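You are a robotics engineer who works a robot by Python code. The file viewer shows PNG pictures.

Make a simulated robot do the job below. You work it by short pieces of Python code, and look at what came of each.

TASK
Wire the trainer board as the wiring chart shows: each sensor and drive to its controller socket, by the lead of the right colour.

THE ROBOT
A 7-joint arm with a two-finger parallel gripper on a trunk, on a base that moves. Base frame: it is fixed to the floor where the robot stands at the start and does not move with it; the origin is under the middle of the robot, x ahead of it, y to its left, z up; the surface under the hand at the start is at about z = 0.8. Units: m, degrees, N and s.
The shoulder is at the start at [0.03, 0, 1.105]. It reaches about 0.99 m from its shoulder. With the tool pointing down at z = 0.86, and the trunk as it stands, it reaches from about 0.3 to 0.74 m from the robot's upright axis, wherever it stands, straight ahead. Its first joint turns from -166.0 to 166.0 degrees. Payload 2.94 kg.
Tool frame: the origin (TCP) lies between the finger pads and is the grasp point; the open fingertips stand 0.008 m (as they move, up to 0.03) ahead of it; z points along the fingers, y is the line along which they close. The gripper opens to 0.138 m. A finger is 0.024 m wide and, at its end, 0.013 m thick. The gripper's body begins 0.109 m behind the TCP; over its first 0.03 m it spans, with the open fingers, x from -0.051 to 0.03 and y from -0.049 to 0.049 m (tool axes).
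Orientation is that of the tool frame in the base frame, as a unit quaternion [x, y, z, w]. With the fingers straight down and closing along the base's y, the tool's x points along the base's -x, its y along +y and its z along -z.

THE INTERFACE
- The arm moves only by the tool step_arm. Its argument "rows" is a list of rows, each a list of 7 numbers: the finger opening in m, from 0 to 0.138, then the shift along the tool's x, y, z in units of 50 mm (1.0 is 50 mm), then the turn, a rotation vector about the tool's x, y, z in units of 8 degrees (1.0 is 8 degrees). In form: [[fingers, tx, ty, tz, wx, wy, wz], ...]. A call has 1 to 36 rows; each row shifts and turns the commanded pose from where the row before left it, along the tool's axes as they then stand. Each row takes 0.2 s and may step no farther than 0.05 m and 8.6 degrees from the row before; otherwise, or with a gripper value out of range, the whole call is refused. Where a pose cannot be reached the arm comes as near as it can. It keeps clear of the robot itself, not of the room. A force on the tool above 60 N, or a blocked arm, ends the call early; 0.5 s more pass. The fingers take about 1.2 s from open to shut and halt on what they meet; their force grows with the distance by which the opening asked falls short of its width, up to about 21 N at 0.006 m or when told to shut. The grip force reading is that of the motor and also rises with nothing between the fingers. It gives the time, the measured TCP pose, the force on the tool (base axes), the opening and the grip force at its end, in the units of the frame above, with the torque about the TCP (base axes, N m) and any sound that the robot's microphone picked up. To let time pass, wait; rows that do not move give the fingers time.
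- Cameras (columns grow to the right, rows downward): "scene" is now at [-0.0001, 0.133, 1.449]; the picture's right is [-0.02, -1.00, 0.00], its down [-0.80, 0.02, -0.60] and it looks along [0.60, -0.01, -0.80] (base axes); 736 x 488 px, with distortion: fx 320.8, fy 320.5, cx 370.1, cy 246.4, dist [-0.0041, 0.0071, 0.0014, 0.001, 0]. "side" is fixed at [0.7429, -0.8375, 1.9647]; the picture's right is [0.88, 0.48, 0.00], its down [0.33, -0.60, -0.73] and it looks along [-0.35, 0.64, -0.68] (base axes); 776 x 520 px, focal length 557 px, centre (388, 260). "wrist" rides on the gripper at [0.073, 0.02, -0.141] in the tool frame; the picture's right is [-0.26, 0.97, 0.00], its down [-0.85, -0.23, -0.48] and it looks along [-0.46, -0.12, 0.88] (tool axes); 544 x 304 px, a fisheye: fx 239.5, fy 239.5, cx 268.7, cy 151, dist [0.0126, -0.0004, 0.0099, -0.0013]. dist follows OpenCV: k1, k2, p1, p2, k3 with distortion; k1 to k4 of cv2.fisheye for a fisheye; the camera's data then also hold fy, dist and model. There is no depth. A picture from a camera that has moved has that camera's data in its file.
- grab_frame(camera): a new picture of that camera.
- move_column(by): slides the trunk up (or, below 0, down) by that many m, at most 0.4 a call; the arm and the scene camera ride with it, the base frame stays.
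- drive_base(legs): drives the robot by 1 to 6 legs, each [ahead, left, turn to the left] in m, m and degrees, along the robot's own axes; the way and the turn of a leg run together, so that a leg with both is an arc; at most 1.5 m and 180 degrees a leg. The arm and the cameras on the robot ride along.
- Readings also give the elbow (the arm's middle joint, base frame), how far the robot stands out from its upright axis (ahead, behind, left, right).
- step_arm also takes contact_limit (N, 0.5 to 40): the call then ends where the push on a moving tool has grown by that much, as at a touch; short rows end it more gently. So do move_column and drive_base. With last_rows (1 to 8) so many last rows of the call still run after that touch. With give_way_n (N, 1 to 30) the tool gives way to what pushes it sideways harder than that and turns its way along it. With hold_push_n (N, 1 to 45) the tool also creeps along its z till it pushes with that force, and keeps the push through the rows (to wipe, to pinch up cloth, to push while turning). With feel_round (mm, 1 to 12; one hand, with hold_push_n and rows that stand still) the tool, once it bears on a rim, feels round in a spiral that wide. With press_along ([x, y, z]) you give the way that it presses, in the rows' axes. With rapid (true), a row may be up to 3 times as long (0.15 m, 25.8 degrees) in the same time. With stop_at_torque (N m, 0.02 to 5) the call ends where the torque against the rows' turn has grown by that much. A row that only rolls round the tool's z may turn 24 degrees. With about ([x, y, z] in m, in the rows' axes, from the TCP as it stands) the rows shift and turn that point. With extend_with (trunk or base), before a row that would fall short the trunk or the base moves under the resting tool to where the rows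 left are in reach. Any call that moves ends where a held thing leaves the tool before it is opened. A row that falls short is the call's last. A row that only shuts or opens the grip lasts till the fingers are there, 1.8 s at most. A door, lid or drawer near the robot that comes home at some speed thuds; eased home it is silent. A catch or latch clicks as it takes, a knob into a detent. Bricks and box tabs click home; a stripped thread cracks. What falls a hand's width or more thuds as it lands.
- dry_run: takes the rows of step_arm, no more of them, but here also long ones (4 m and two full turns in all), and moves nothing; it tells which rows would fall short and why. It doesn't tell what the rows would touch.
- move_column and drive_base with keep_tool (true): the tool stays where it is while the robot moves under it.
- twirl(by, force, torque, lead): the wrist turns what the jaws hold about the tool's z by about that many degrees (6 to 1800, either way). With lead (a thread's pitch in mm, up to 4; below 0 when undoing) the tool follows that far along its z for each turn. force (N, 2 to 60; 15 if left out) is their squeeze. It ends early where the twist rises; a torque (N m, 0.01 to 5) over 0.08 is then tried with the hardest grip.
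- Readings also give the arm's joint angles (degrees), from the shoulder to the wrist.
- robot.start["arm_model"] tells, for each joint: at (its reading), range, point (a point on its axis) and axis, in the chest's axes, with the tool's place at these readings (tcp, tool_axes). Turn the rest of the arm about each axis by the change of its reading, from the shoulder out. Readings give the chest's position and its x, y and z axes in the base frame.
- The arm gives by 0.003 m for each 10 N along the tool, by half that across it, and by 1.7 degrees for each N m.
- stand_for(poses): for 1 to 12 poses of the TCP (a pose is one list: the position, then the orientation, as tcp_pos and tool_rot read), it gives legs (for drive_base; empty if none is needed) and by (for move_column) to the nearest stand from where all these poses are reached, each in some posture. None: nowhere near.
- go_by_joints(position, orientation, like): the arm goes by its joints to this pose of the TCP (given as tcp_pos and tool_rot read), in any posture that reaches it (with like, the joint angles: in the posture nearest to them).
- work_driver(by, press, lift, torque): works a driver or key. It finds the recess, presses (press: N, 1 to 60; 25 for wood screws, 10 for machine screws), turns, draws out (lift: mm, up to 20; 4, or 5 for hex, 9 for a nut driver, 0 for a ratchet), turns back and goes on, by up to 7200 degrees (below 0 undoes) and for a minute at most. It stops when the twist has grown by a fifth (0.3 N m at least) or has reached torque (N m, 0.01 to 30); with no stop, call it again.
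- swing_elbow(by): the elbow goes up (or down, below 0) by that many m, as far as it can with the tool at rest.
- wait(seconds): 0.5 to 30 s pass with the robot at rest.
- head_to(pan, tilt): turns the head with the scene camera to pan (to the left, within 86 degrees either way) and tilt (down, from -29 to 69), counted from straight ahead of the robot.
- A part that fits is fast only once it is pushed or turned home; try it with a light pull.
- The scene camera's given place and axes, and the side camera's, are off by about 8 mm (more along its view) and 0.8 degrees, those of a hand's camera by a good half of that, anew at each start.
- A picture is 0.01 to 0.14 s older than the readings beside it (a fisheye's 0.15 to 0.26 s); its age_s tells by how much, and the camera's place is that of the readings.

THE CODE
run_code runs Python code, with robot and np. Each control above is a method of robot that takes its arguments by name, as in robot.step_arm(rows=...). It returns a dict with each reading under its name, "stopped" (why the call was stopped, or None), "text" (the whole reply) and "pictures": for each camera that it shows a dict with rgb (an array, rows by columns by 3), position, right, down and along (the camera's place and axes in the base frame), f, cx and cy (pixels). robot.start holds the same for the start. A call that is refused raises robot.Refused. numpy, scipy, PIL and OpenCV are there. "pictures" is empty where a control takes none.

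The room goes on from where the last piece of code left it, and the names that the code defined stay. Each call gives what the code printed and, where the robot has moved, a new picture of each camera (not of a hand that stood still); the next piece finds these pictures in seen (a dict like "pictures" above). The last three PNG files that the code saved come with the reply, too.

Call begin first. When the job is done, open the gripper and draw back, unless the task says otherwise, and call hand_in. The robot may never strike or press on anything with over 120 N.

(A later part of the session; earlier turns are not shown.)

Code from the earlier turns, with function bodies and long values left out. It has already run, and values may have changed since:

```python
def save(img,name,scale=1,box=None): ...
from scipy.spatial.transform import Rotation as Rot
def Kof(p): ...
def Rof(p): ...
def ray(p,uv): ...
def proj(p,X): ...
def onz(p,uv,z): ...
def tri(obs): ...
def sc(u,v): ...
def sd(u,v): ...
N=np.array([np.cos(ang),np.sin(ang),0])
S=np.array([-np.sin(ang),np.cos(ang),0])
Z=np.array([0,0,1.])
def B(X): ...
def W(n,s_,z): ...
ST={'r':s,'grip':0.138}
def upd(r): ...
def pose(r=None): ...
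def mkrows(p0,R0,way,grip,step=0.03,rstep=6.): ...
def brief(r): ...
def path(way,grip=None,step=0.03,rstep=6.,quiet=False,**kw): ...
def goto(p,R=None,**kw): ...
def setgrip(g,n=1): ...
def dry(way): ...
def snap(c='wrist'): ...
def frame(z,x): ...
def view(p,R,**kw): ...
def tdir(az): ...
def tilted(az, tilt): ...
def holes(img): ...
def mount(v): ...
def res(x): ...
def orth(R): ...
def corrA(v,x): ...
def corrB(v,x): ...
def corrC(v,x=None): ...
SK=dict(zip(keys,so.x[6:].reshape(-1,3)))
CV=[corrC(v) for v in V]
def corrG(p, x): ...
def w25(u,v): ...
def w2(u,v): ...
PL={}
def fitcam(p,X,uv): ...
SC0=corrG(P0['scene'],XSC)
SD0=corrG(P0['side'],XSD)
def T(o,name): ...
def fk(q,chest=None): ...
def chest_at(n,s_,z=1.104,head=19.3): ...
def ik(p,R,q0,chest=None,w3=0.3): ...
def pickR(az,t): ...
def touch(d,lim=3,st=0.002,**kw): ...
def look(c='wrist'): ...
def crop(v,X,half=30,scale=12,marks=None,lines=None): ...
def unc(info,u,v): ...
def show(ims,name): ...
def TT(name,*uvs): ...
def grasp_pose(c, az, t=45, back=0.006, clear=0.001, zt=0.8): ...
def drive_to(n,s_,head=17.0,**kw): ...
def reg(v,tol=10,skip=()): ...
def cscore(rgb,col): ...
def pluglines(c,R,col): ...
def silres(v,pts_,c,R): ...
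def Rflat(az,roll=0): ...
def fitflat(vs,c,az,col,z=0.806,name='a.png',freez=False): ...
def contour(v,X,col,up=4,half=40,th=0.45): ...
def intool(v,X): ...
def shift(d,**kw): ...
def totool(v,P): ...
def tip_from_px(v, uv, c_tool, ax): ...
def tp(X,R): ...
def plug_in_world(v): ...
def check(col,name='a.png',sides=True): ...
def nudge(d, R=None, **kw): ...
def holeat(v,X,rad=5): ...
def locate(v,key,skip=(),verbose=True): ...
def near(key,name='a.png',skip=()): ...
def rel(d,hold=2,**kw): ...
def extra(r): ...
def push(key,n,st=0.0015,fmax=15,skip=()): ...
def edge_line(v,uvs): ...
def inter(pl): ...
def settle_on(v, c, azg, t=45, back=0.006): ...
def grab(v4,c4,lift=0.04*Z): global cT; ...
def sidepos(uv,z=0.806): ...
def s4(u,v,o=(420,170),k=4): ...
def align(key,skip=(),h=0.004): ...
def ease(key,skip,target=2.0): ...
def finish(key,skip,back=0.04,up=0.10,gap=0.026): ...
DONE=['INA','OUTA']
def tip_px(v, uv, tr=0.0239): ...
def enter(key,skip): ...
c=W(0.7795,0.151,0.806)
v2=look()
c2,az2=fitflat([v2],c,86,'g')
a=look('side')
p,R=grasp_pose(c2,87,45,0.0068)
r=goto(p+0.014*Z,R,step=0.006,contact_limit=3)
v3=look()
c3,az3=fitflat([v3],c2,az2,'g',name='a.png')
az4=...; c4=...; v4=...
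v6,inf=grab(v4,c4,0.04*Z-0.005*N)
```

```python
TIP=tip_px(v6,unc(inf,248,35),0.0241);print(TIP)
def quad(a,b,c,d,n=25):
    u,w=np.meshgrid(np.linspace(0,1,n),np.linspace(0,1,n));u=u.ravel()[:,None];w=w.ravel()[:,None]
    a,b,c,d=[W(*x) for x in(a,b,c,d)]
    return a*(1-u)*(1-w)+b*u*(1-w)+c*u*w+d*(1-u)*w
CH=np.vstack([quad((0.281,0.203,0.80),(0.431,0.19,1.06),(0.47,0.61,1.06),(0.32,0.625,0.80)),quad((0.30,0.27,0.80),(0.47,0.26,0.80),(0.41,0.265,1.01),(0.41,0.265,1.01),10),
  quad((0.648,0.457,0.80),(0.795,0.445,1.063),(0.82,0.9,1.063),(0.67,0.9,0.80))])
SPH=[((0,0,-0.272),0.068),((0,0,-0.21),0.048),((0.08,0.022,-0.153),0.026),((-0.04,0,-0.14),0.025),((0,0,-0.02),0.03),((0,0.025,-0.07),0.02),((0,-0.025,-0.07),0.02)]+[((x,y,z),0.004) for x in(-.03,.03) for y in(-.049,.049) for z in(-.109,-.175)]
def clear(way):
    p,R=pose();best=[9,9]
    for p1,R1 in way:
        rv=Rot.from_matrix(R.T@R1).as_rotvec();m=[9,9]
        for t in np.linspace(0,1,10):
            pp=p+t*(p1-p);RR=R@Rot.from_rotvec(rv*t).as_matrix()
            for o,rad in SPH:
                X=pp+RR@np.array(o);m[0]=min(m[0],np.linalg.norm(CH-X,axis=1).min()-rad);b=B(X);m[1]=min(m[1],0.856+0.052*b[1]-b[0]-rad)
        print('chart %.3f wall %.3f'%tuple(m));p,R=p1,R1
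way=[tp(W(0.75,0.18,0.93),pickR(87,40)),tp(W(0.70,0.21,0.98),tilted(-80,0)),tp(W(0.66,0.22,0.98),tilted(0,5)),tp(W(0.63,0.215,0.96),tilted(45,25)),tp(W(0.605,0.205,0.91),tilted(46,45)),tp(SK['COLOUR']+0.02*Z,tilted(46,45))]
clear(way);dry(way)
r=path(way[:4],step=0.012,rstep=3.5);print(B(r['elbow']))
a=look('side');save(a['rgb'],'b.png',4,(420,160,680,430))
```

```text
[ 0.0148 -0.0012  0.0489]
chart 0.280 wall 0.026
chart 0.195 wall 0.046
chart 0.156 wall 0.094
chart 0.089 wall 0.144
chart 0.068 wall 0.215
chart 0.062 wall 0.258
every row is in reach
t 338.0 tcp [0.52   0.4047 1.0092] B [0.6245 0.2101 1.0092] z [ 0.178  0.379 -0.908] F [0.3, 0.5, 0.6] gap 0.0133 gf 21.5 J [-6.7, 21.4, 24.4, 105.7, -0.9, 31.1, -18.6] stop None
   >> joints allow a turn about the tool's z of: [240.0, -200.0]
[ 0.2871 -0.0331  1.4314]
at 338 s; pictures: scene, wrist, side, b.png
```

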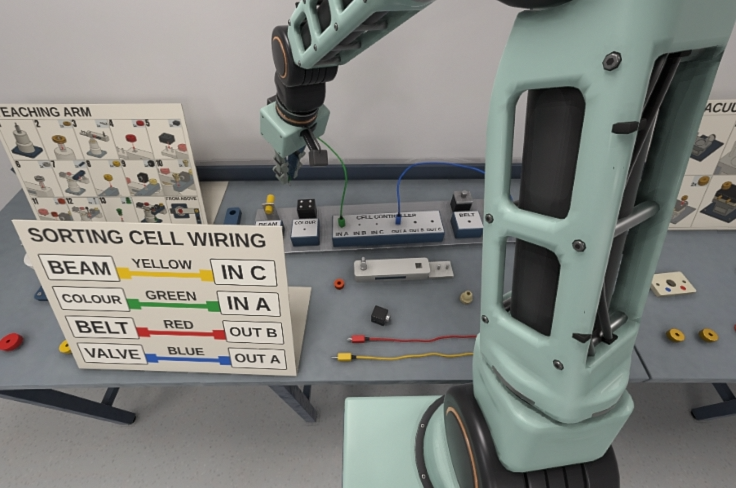

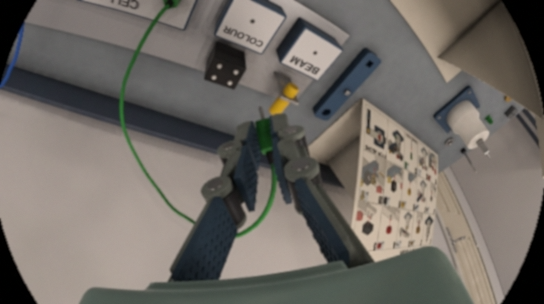

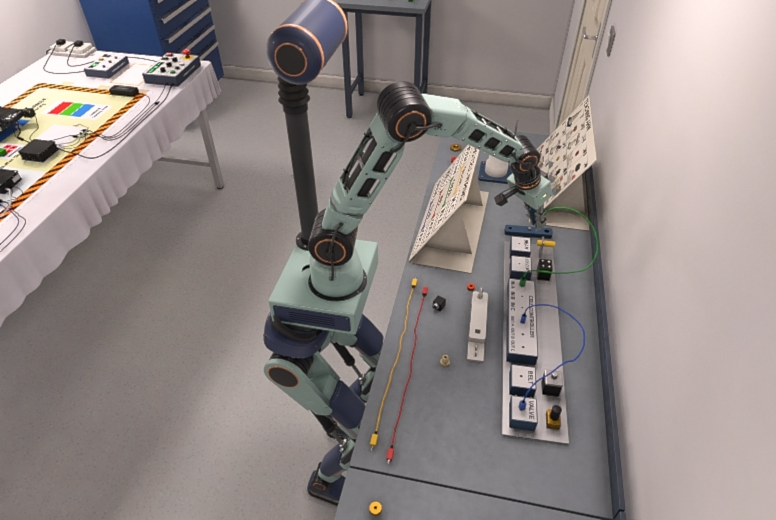

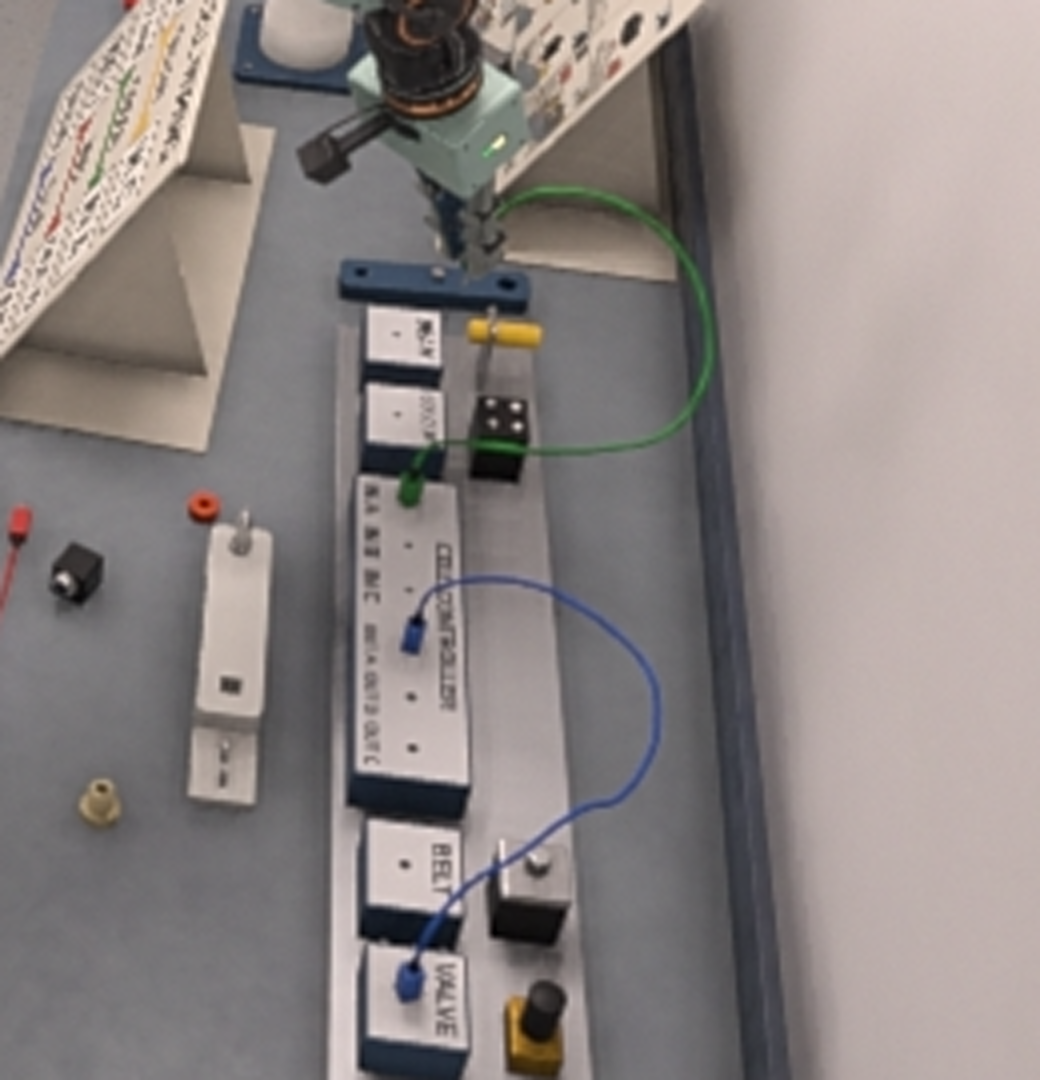

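```python
r=path(way[4:5],step=0.01,rstep=2.5,contact_limit=6);print(B(r['elbow']))
r=path(way[5:],step=0.01,rstep=2.5,contact_limit=4);print(B(r['elbow']))
v,X,d=near('COLOUR',skip=DONE)
v,a,b=check('g','b.png')
```

```text
t 341.7 tcp [0.492  0.3733 0.9574] B [0.5877 0.1897 0.9574] z [ 0.291  0.641 -0.71 ] F [-0.7, 0.1, -0.4] gap 0.0133 gf 20.8 J [27.5, 29.0, 55.4, 132.5, 5.9, -10.2, -39.1] stop None
   >> joints allow a turn about the tool's z of: [320.0, -210.0]
[ 0.3089 -0.1322  1.4105]
t 344.2 tcp [0.4929 0.3693 0.9096] B [0.5873 0.1856 0.9096] z [ 0.299  0.647 -0.701] F [1.0, -0.2, 0.0] gap 0.0133 gf 21.3 J [23.4, 36.6, 49.6, 133.6, 3.8, -18.2, -41.5] stop None
   >> joints allow a turn about the tool's z of: [320.0, -280.0]
[ 0.3498 -0.1374  1.3808]
seen ['COLOUR', 'INB', 'INC', 'BEAM'] off [-0.4 -0.4 -1.4] socket-tip mm [ -0.8   0.6 -19.8] res 0.45
mean F [0.18, -0.18, -0.58]
tip [0.605  0.2016 0.8641] axis [ 0.0006  0.0057 -1.    ]
at 345 s; pictures: scene, wrist, side, a.png, b.png
```

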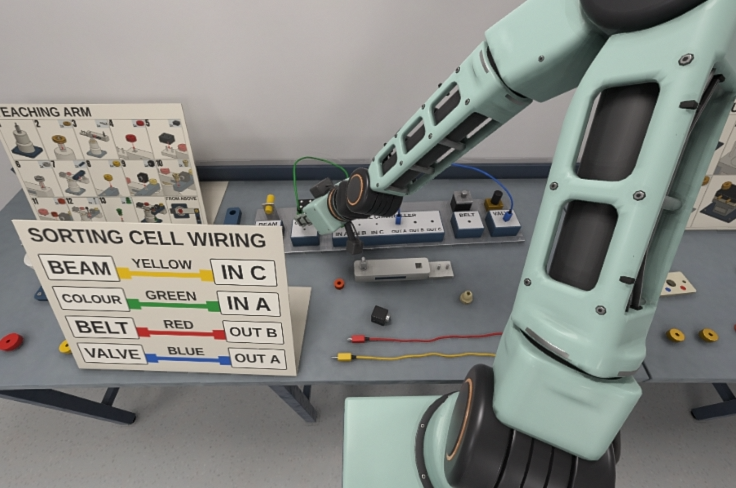

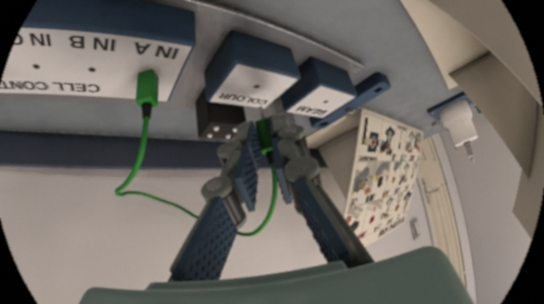

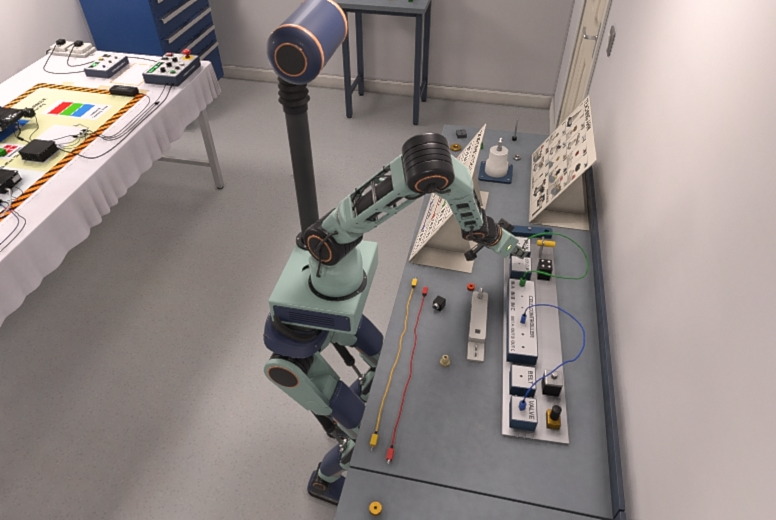

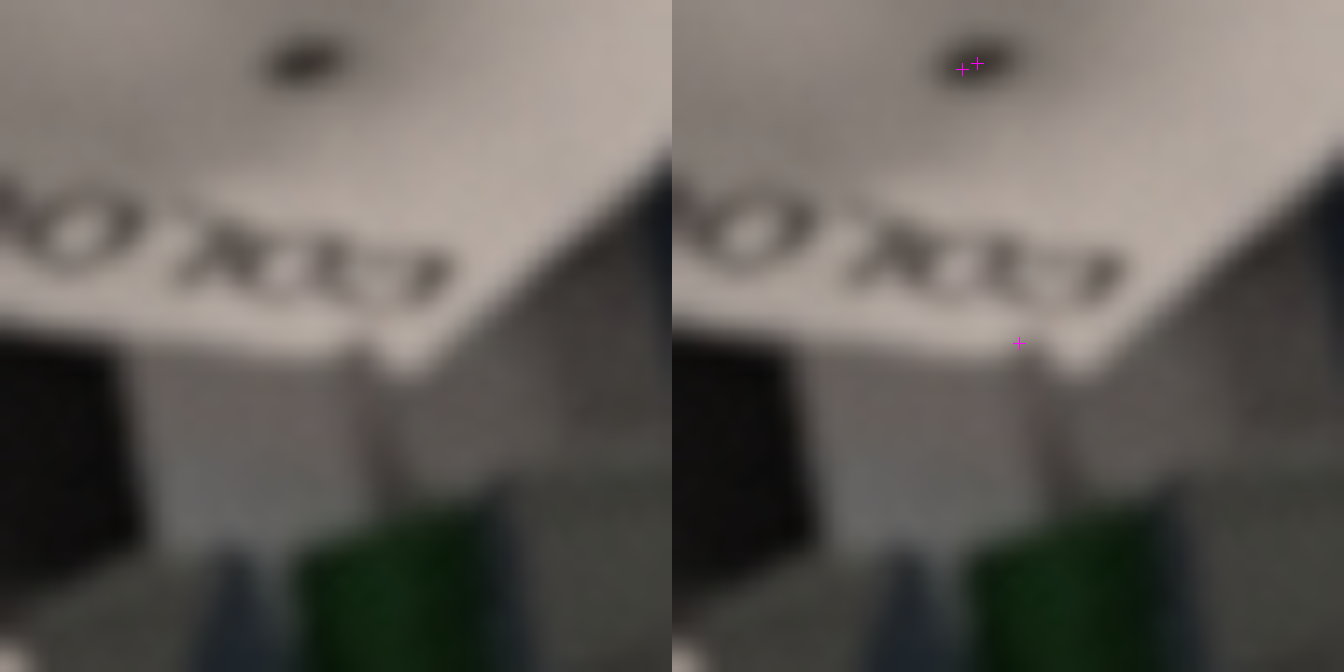

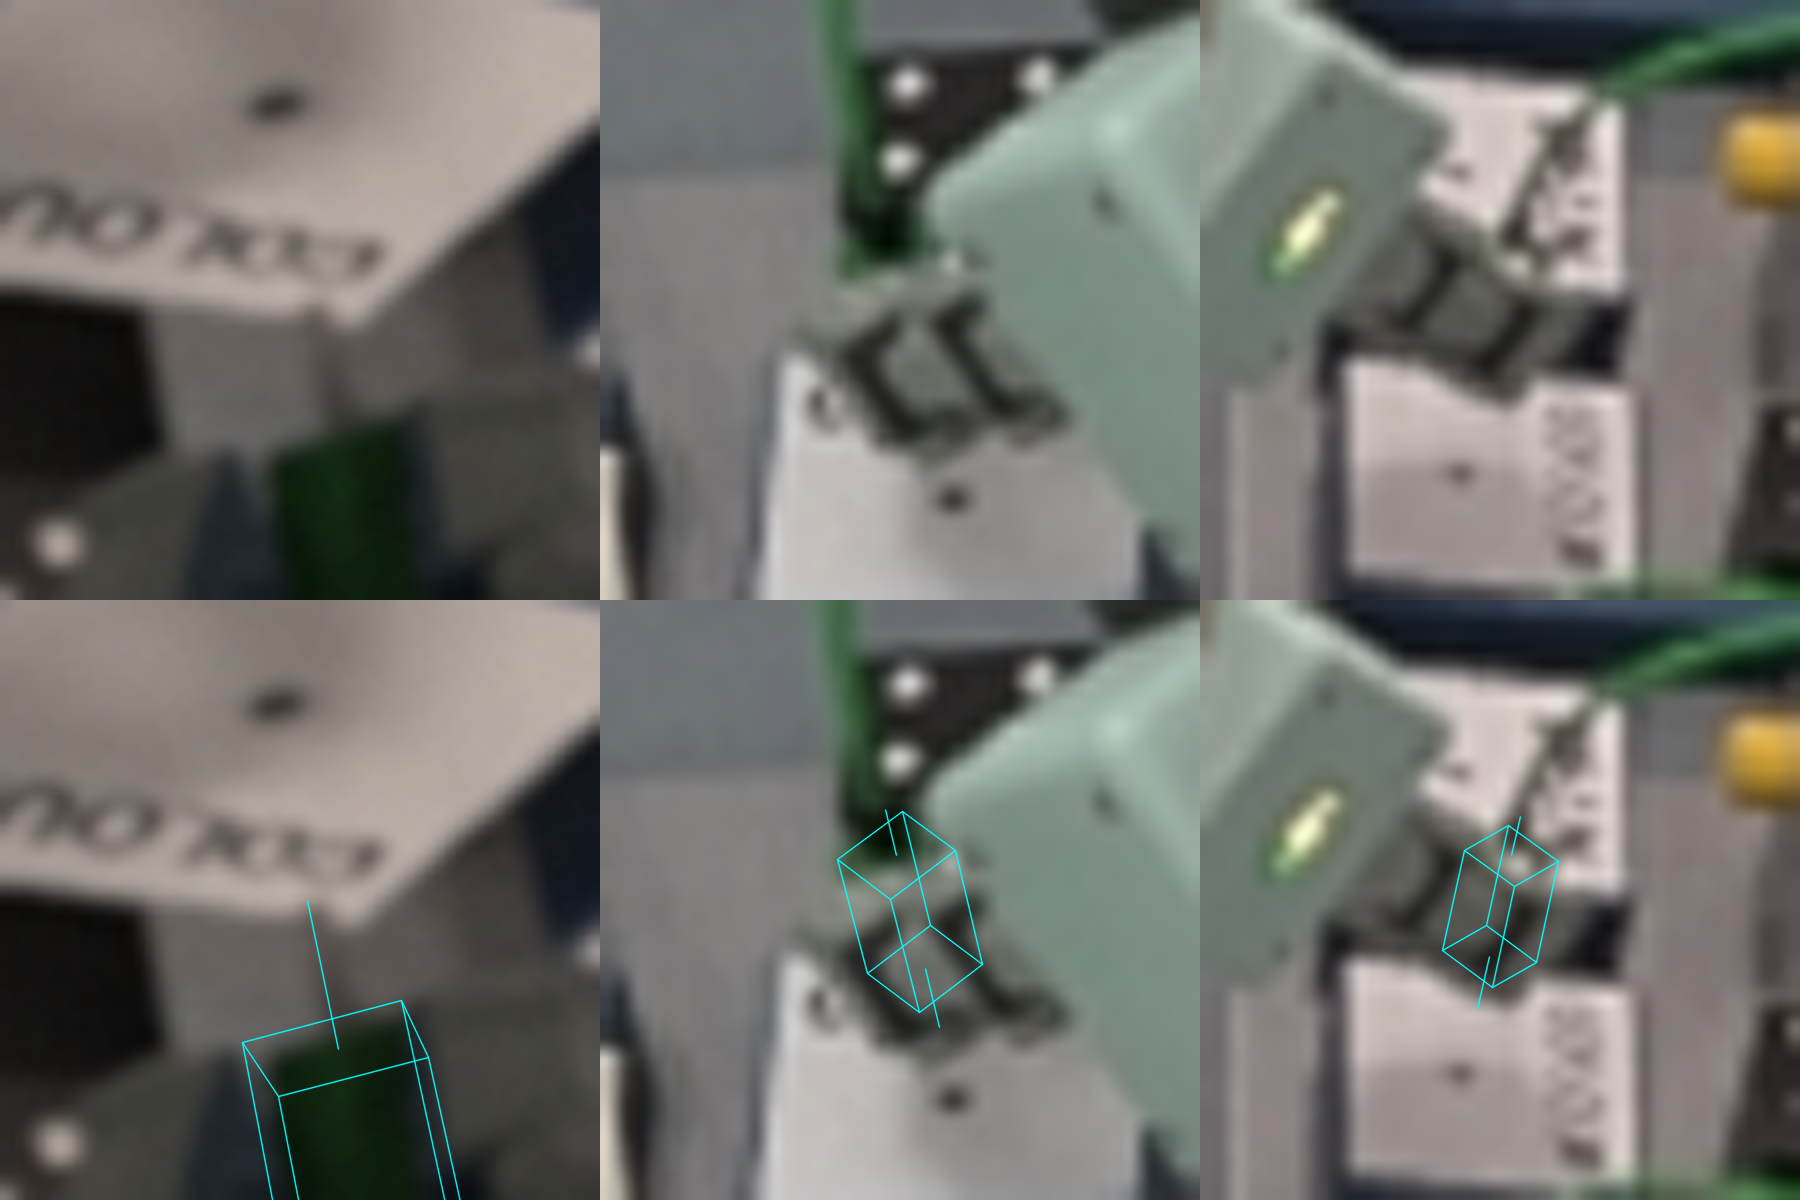

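```python
_,i14=crop(v,totool(v,TIP),24,14)
TIP=tip_px(v,unc(i14,358,338),0.0241);print(TIP)
v,X,d=align('COLOUR',DONE)
```

```text
[ 0.0149 -0.0005  0.049 ]
seen ['COLOUR', 'INB', 'INC', 'BEAM'] off [-0.3 -0.4 -1.4] socket-tip mm [ -0.3   0.1 -19.6] res 0.41
seen ['COLOUR', 'INB', 'INC', 'BEAM'] off [-0.1  0.8 -0.4] socket-tip mm [ 0.7 -0.3 -3.6] res 0.49
seen ['COLOUR', 'INB', 'INC', 'BEAM'] off [ 0.4  0.7 -0.8] socket-tip mm [-0.6 -0.3 -3.5] res 0.28
seen ['COLOUR', 'INB', 'INC', 'BEAM'] off [ 0.4  0.7 -0.8] socket-tip mm [-0.5 -0.3 -3.5] res 0.25
seen ['COLOUR', 'INB', 'INC', 'BEAM'] off [-1.   1.2 -0.9] socket-tip mm [ 0.6 -0.3 -3.5] res 0.40
[21.8, 39.1, 47.7, 133.6, 3.2, -20.6, -42.3] [ 0.3626 -0.137   1.3696]
at 350 s; pictures: scene, wrist, side, a.png
```

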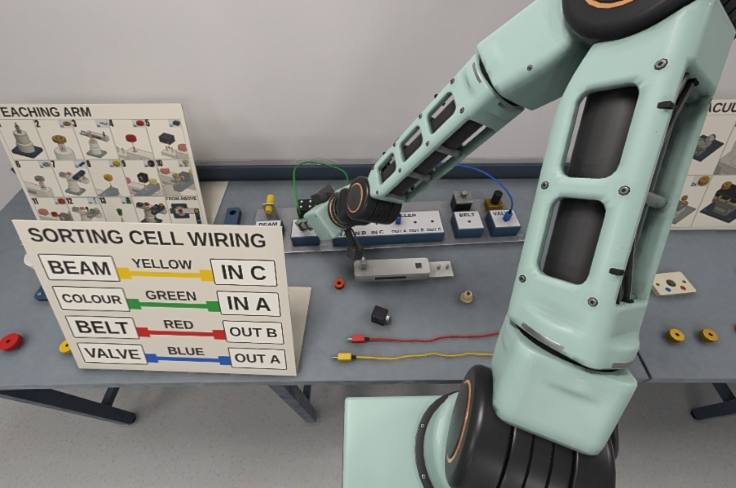

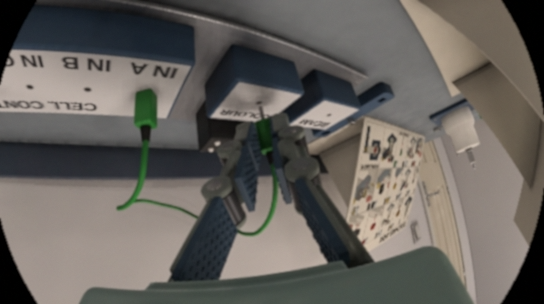

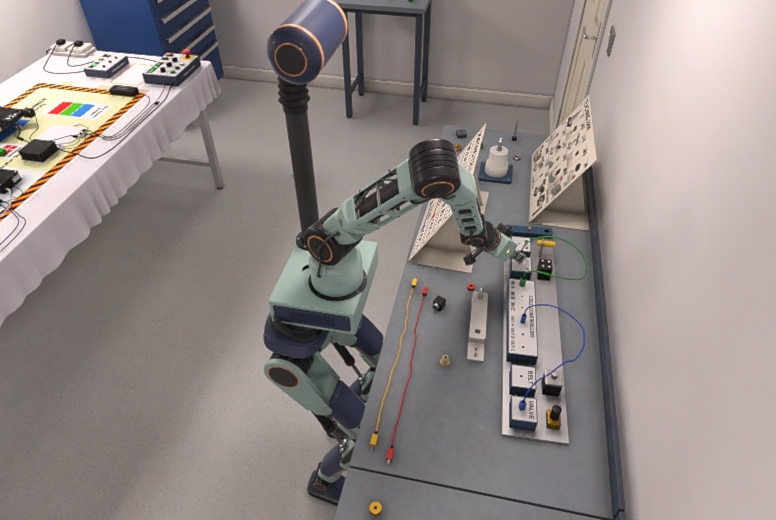

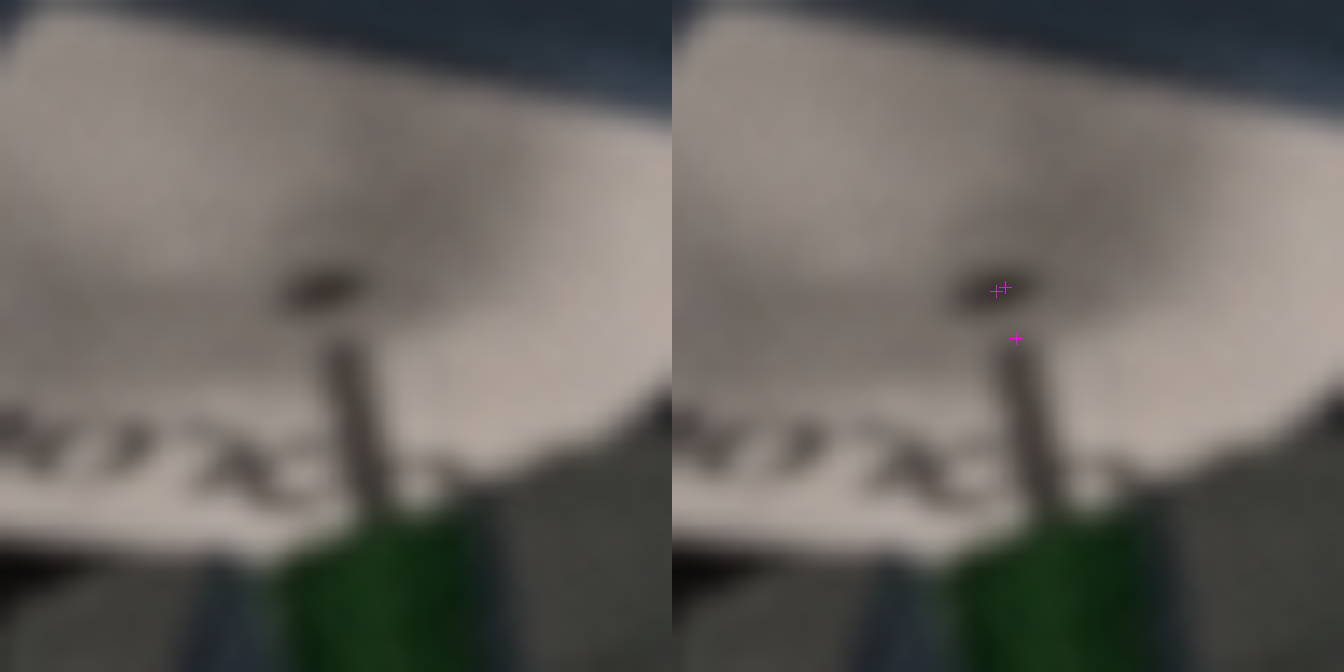

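```python
rel(0.5*d*[1,1,0],hold=1)
v=enter('COLOUR',DONE)
```

```text
t 353.0 tcp [0.4924 0.369  0.886 ] B [0.5867 0.1855 0.886 ] z [ 0.299  0.646 -0.702] F [0.3, 0.2, 0.9] gap 0.0133 gf 20.9 J [21.3, 40.3, 47.0, 133.5, 2.8, -21.6, -42.6] stop None
   >> joints allow a turn about the tool's z of: [320.0, -280.0]
depth [-0.3 -0.2  3.2] F [-0.   0.3 -0.1] z 0.886 
seen ['INB', 'INC', 'BEAM'] off [-0.8  0.6 -1.5] socket-tip mm [-0.3 -0.2  3.2] res 0.20
depth [-0.3 -0.2  4. ] F [-0.1 -0.   2. ] z 0.8867 
depth [-0.4 -0.2  5.2] F [0.6 1.4 4. ] z 0.8859 
depth [-0.4 -0.2  6.3] F [0.8 0.9 2.6] z 0.8827 
depth [-0.3 -0.2  8.3] F [-1.4  0.5  4. ] z 0.8808 
depth [-0.5 -0.1  8.9] F [-0.2  0.4  6.6] z 0.8818 
depth [-0.4 -0.2  9.2] F [0.1 0.4 7.6] z 0.8816 
depth [-0.4 -0.2 10.1] F [-0.4 -0.1 10.3] z 0.8801 
depth [-0.3 -0.2 10.7] F [-1.1 -0.1 11.7] z 0.8793 
depth [-0.5 -0.3 13.3] F [-0.2  0.3  8.7] z 0.877 heard: snap
depth [-0.5 -0.2 14.7] F [-0.4  0.3  9. ] z 0.8751 
depth [-0.6 -0.1 14.7] F [-1.4 -0.7 14.3] z 0.8749 
depth [-0.6 -0.1 14.8] F [-1.3 -0.4 16.1] z 0.8749 
[21.9, 43.9, 47.1, 133.6, 2.9, -24.6, -45.9] [ 0.3796 -0.1478  1.3513]
at 367 s; pictures: scene, wrist, side, b.png
```

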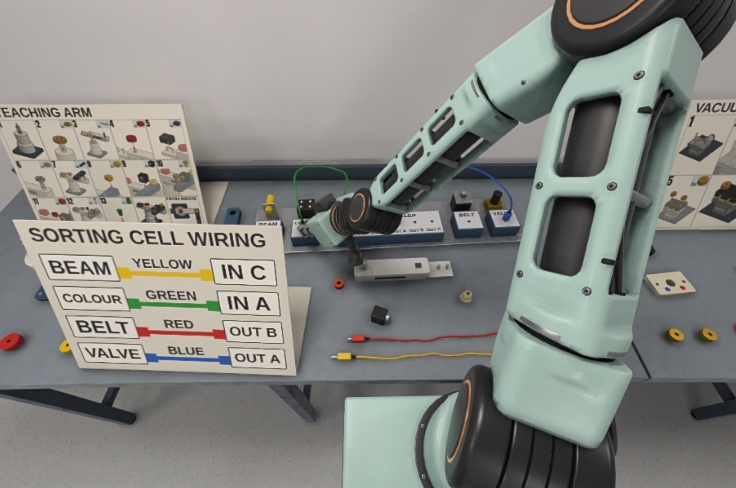

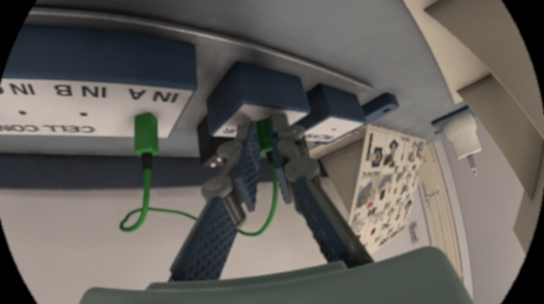

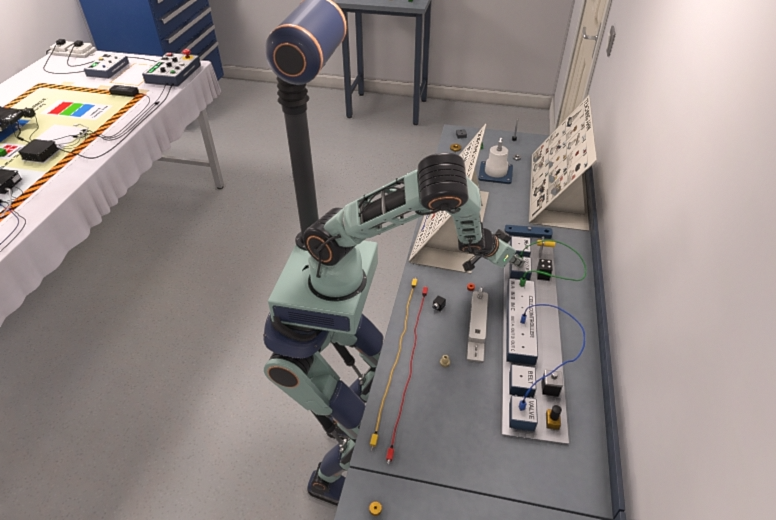

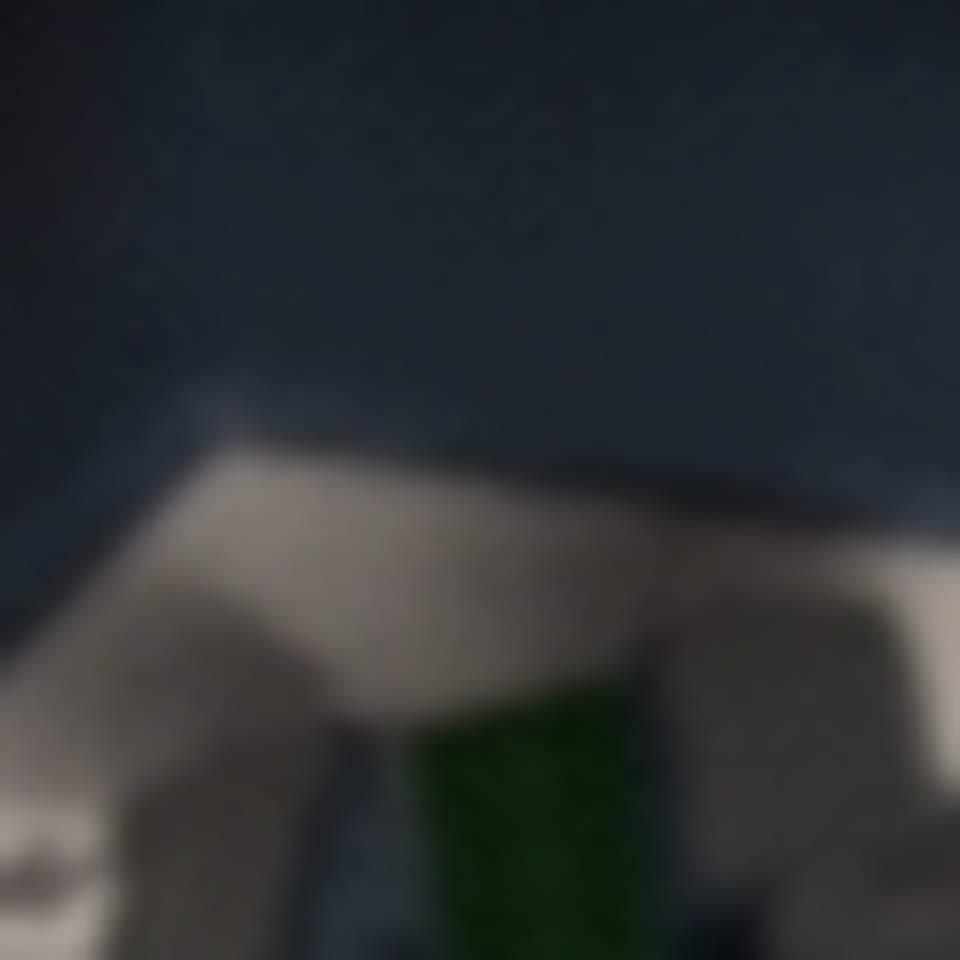

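```python
v=finish('COLOUR',DONE,back=0.045,up=0);DONE.append('COLOUR')
p,R=pose()
way=[(p+0.06*Z-0.01*S,R),(W(0.56,0.05,1.06),tilted(30,20)),(W(0.50,-0.03,1.06),tilted(0,0))]
clear(way)
r=path(way,step=0.015,rstep=3);print(B(r['elbow']))
r=drive_to(-0.01,-0.03)
a=look('scene');save(a['rgb'],'c.png',4,(250,120,560,380))
```

```text
depth [-0.4 -0.1 14.7] F [-0.6 -1.8 10.1] z 0.875 
depth [-0.4 -0.1 14.7] F [0.7 0.  3.1] z 0.8752 
depth [-0.4 -0.1 14.7] F [0.4 0.2 0.6] z 0.8752 
depth [-0.4 -0.1 14.7] F [ 0.1 -0.8 -3.1] z 0.8754 
depth [-0.5 -0.1 14.7] F [ 0.8 -0.1 -0.8] z 0.8753 
depth [-0.5 -0.1 14.7] F [ 0.7 -0.3  2.8] z 0.8752 
t 373.5 tcp [0.4923 0.3691 0.8735] B [0.5866 0.1856 0.8735] z [ 0.3    0.647 -0.701] F [-0.4, 0.0, -0.2] gap 0.0261 gf 0.1 J [21.3, 43.2, 46.7, 133.4, 3.7, -23.7, -45.7] stop None
   >> mean force: [-0.06, -0.09, 2.02] | joints allow a turn about the tool's z of: [310.0, -270.0]
t 375.3 tcp [0.4795 0.3397 0.9103] B [0.5648 0.1621 0.9103] z [ 0.3    0.647 -0.701] F [-0.3, 0.3, -0.4] gap 0.0261 gf 0.0 J [30.4, 35.9, 53.6, 138.9, 1.6, -20.0, -42.2] stop None
   >> joints allow a turn about the tool's z of: [320.0, -270.0]
chart 0.069 wall 0.278
chart 0.071 wall 0.274
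chart 0.155 wall 0.274
t 381.6 tcp [0.4827 0.14   1.0607] B [ 0.5018 -0.0274  1.0607] z [-0.001 -0.004 -1.   ] F [-1.1, 0.3, 0.1] gap 0.0261 gf 0.1 J [56.0, 6.1, 66.7, 115.1, -6.5, 62.9, 11.2] stop None
   >> joints allow a turn about the tool's z of: [160.0, -240.0]
[ 0.1823 -0.0886  1.4626]
t 383.0 tcp [0.3724 0.1275 1.0602] B [ 0.3936 -0.0027  1.0602] z [-0.001 -0.004 -1.   ] F [0.3, 0.7, 0.7] gap 0.0261 gf 0.0 J [56.0, 6.0, 66.7, 115.1, -6.5, 62.9, 11.2] stop None
base [-0.015 -0.034  0.   ] 17.5 [0.454, 0.283, 0.283, 0.283]
at 383 s; pictures: scene, wrist, side, a.png, c.png
```

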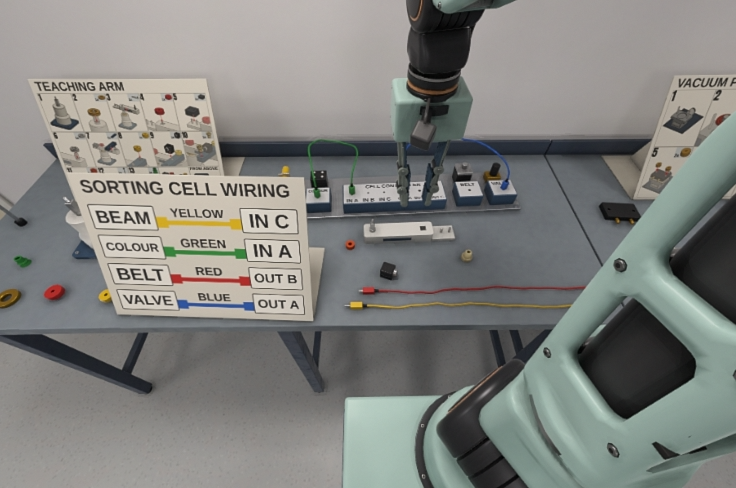

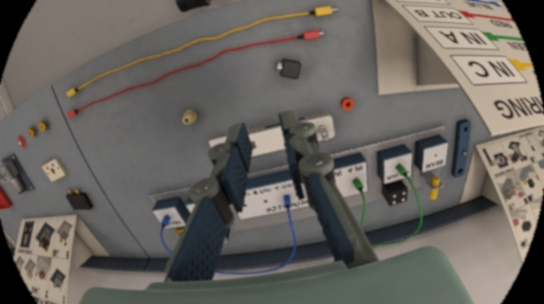

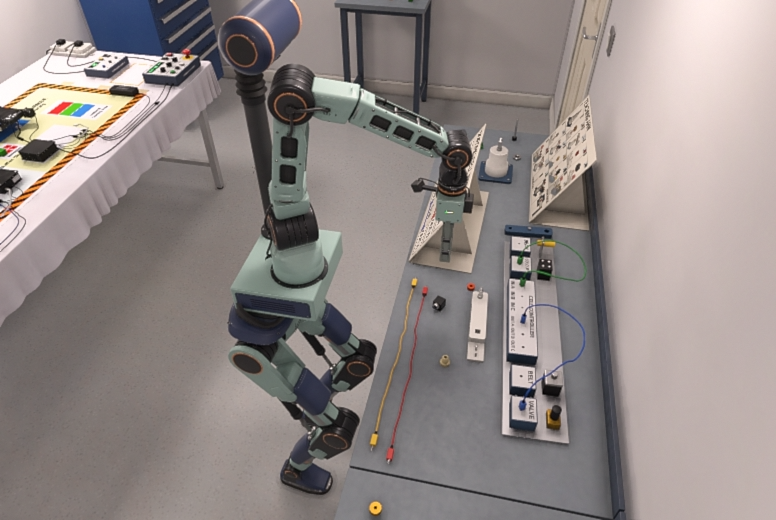

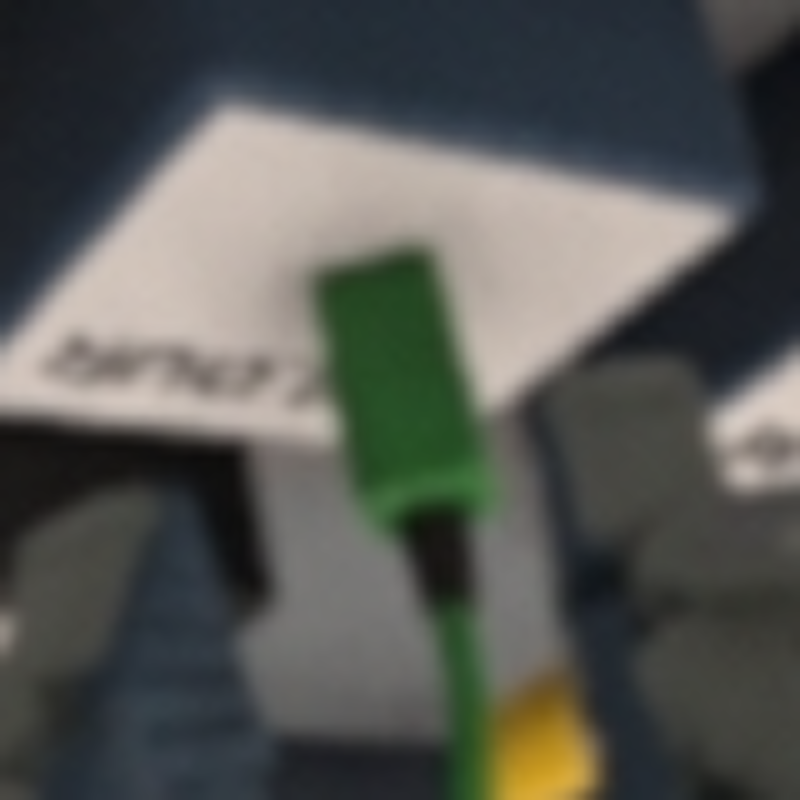

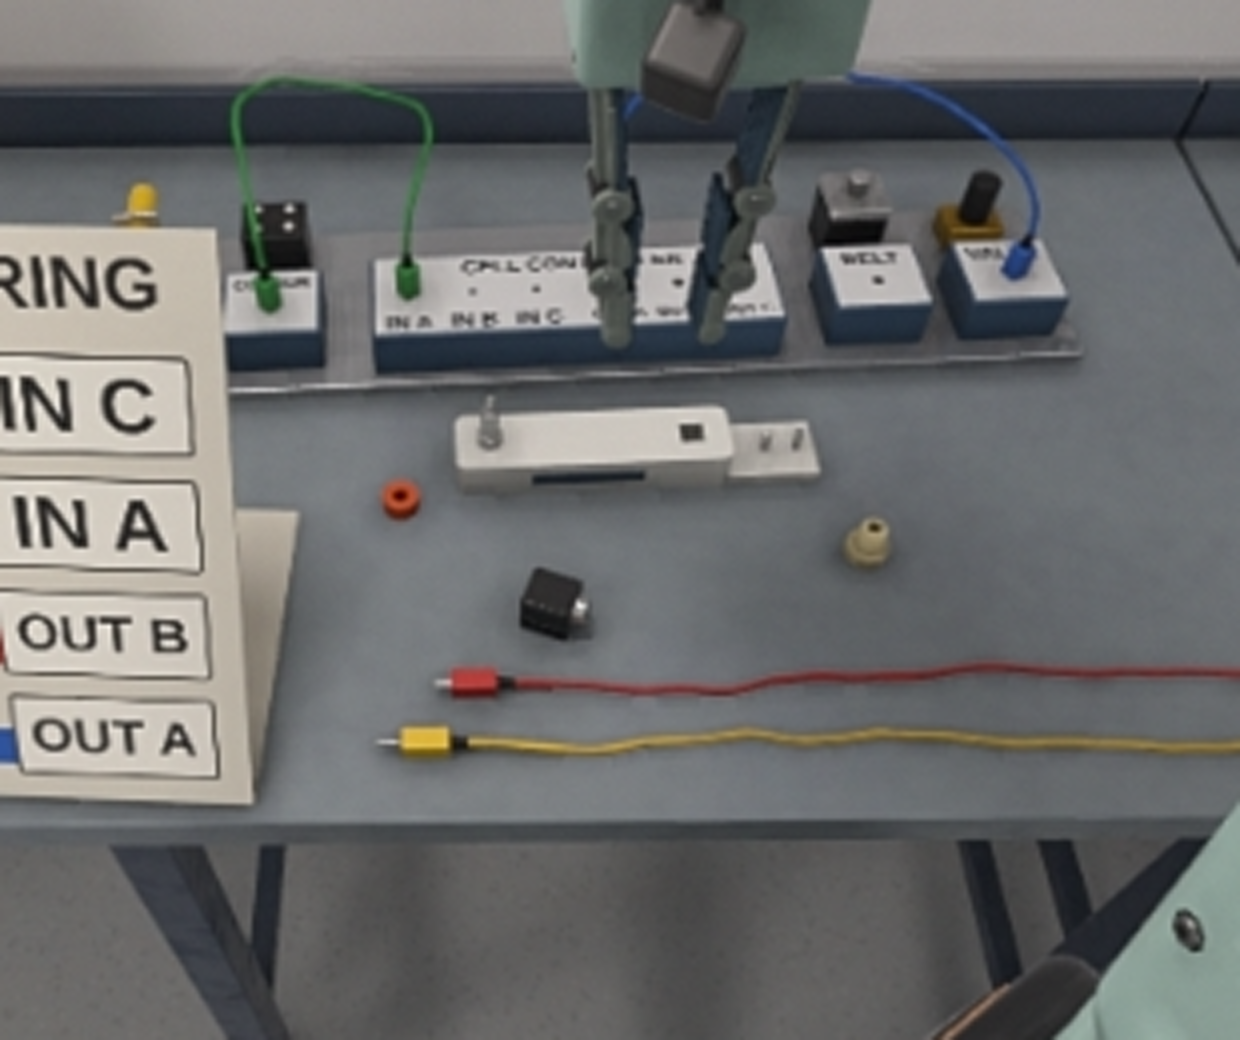

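```python
c=PL['rL'].copy();c[2]=0.806
p,R=grasp_pose(c,87,45,0.0068)
way=[(W(0.39,-0.01,1.0),tilted(-93,0)),(W(0.36,0.04,0.94),pickR(87,30)),(p+0.055*Z,R)]
clear(way);dry(way)
setgrip(0.023)
r=path(way,step=0.02,rstep=4);print(B(r['elbow']))
v2=look()
c2,az2=fitflat([v2],c,87,'r')
a=look('scene');save(a['rgb'],'c.png',5,(300,200,500,340))
```

```text
chart 0.128 wall 0.394
chart 0.128 wall 0.397
chart 0.117 wall 0.430
every row is in reach
t 384.0 tcp [0.372  0.1276 1.0601] B [ 0.3933 -0.0025  1.0601] z [-0.001 -0.004 -1.   ] F [-0.3, 0.0, -0.1] gap 0.0233 gf 0.1 J [56.0, 6.1, 66.7, 115.1, -6.5, 62.9, 11.2] stop None
   >> mean force: [-0.04, 0.01, -0.05] | joints allow a turn about the tool's z of: [160.0, -240.0]
t 391.8 tcp [0.3003 0.1723 0.8859] B [0.3404 0.0634 0.8859] z [-0.197  0.677 -0.709] F [0.9, -0.8, 0.1] gap 0.0233 gf 0.1 J [63.6, 44.7, 55.1, 136.6, 18.0, 27.1, 59.8] stop None
   >> joints allow a turn about the tool's z of: [150.0, -310.0]
[ 0.1529 -0.2693  1.3497]
plug [0.3392 0.0844 0.806 ] az 85.6 off -0.09 rms 0.38
at 393 s; pictures: scene, wrist, side, a.png, c.png
```

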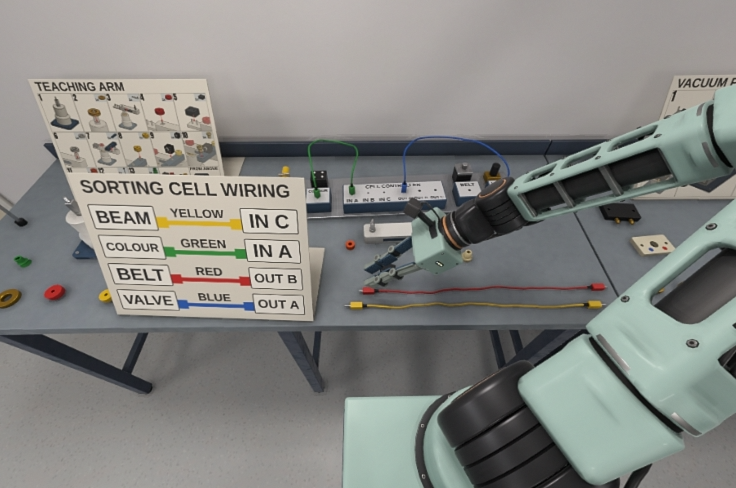

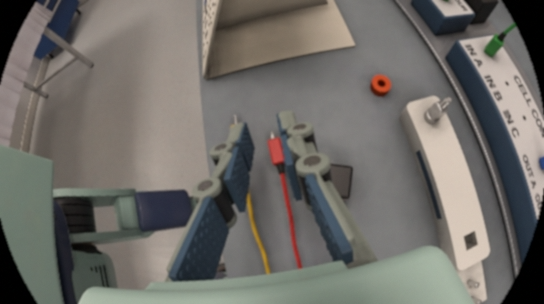

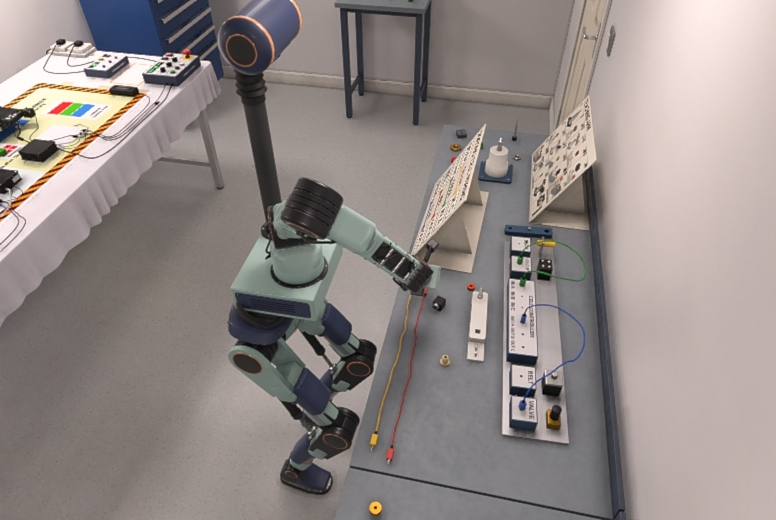

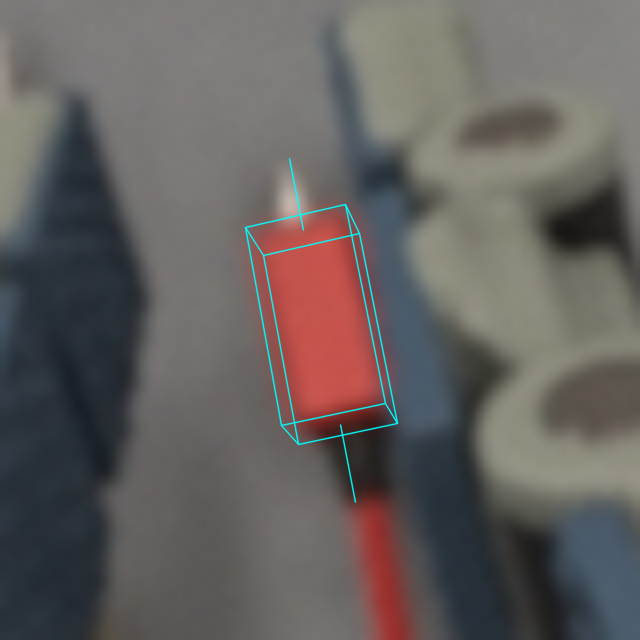

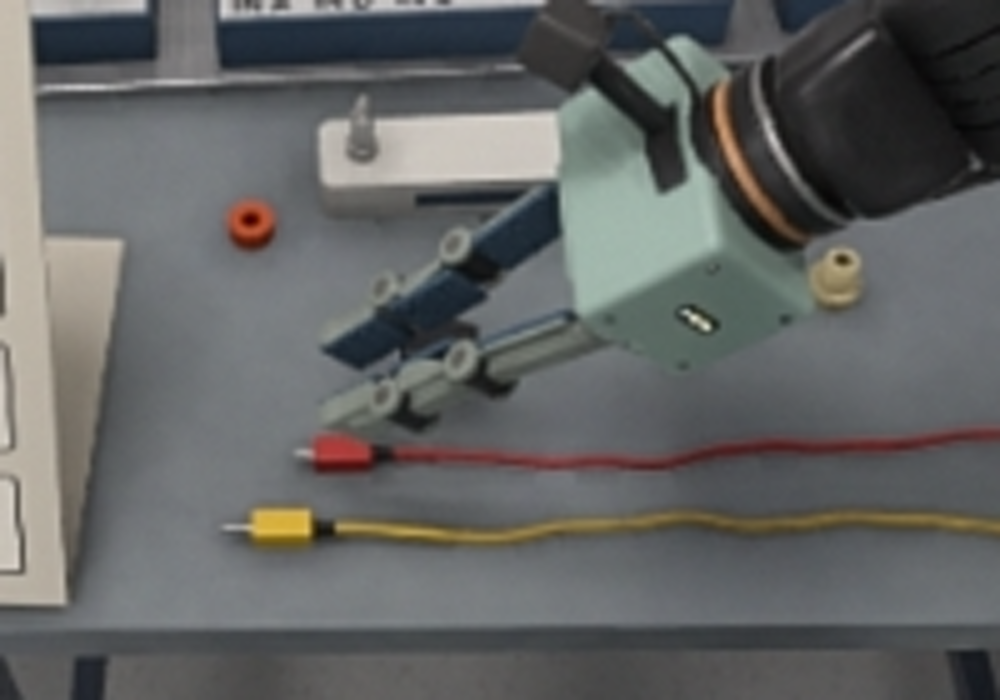

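```python
def descend_and_grab(c2,az2,azg,col,lift=0.04*Z,back=0.0068):
    global v3,v4,c3,c4,az3,az4,v6,inf
    p,R=grasp_pose(c2,azg,45,back)
    r=goto(p+0.014*Z,R,step=0.006,contact_limit=3);v3=look()
    c3,az3=fitflat([v3],c2,az2,col,name='c.png');print('in tool',intool(v3,c3))
    if r['stopped'] or np.linalg.norm(c3-c2)>0.003: return False
    v4=settle_on(v3,c3,azg,back=back)
    c4,az4=fitflat([v4],c3,az3,col,name='b.png');ct=intool(v4,c4);print('in tool',ct,B(ST['r']['elbow']))
    if np.abs(ct-[-0.0037,0,0.0302]).max()>0.002: return False
    v6,inf=grab(v4,c4,lift);return True
print(descend_and_grab(c2,az2,86,'r',0.04*Z-0.003*S))
```

```text
t 394.9 tcp [0.2955 0.1754 0.8447] B [0.3369 0.0679 0.8447] z [-0.192  0.686 -0.702] F [0.2, 0.4, -0.3] gap 0.0233 gf 0.1 J [60.7, 52.0, 50.1, 136.6, 16.3, 20.8, 56.9] stop None
   >> joints allow a turn about the tool's z of: [160.0, -310.0]
plug [0.3398 0.0852 0.806 ] az 85.3 off -0.21 rms 0.50
in tool [-0.0156  0.0018  0.0397]
t 396.4 tcp [0.2989 0.1738 0.8325] B [0.3395 0.0652 0.8325] z [-0.188  0.68  -0.709] F [-0.5, 0.1, 0.7] gap 0.0233 gf 0.1 J [59.6, 53.1, 48.6, 135.9, 15.8, 19.8, 56.5] stop None
   >> joints allow a turn about the tool's z of: [160.0, -310.0]
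t 398.0 tcp [0.2978 0.1739 0.829 ] B [0.3385 0.0657 0.829 ] z [-0.188  0.68  -0.709] F [0.1, -0.5, 0.8] gap 0.0233 gf 0.1 J [59.3, 53.8, 48.1, 135.7, 15.6, 19.3, 56.2] stop stopped in row 6: the force on the tool changed by as much as was asked; the commanded pose now lies on the row's line, as far along as the tool got
   >> joints allow a turn about the tool's z of: [160.0, -310.0] | stopped in row 6: the force on the tool changed by as much as was asked; the commanded pose now lies on the row's line, as far along as the tool got
t 398.7 tcp [0.2986 0.1739 0.8306] B [0.3393 0.0654 0.8306] z [-0.19   0.679 -0.71 ] F [0.1, -0.8, 0.4] gap 0.0233 gf 0.1 J [59.2, 53.6, 48.2, 135.6, 15.7, 19.6, 56.3] stop None
   >> mean force: [0.07, 0.07, -0.09] | joints allow a turn about the tool's z of: [160.0, -310.0]
plug [0.3407 0.0845 0.806 ] az 87.3 off 0.09 rms 0.60
in tool [-0.0036 -0.0006  0.0304] [ 0.1881 -0.2891  1.3039]
t 399.8 tcp [0.2985 0.174  0.8305] B [0.3392 0.0656 0.8305] z [-0.189  0.679 -0.709] F [-0.2, 0.4, -0.7] gap 0.0158 gf 0.0 J [59.2, 53.6, 48.2, 135.6, 15.7, 19.6, 56.3] stop None
   >> mean force: [-0.06, 0.09, -0.24] | joints allow a turn about the tool's z of: [160.0, -310.0]
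t 400.6 tcp [0.2985 0.174  0.8306] B [0.3392 0.0656 0.8306] z [-0.189  0.679 -0.709] F [0.7, -0.2, -0.1] gap 0.0131 gf 20.8 J [59.2, 53.6, 48.2, 135.6, 15.7, 19.6, 56.3] stop None
   >> mean force: [0.25, 0.09, 0.15] | joints allow a turn about the tool's z of: [160.0, -310.0]
t 402.5 tcp [0.2988 0.1714 0.87  ] B [0.3387 0.063  0.87  ] z [-0.184  0.679 -0.711] F [-0.4, -0.6, 0.0] gap 0.0131 gf 21.0 J [62.6, 46.7, 52.9, 137.0, 18.5, 24.6, 58.0] stop None
   >> joints allow a turn about the tool's z of: [150.0, -310.0]
[-0.0039  0.      0.0307] (235, 102, 10)
True
at 403 s; pictures: scene, wrist, side, c.png, b.png, a.png
```

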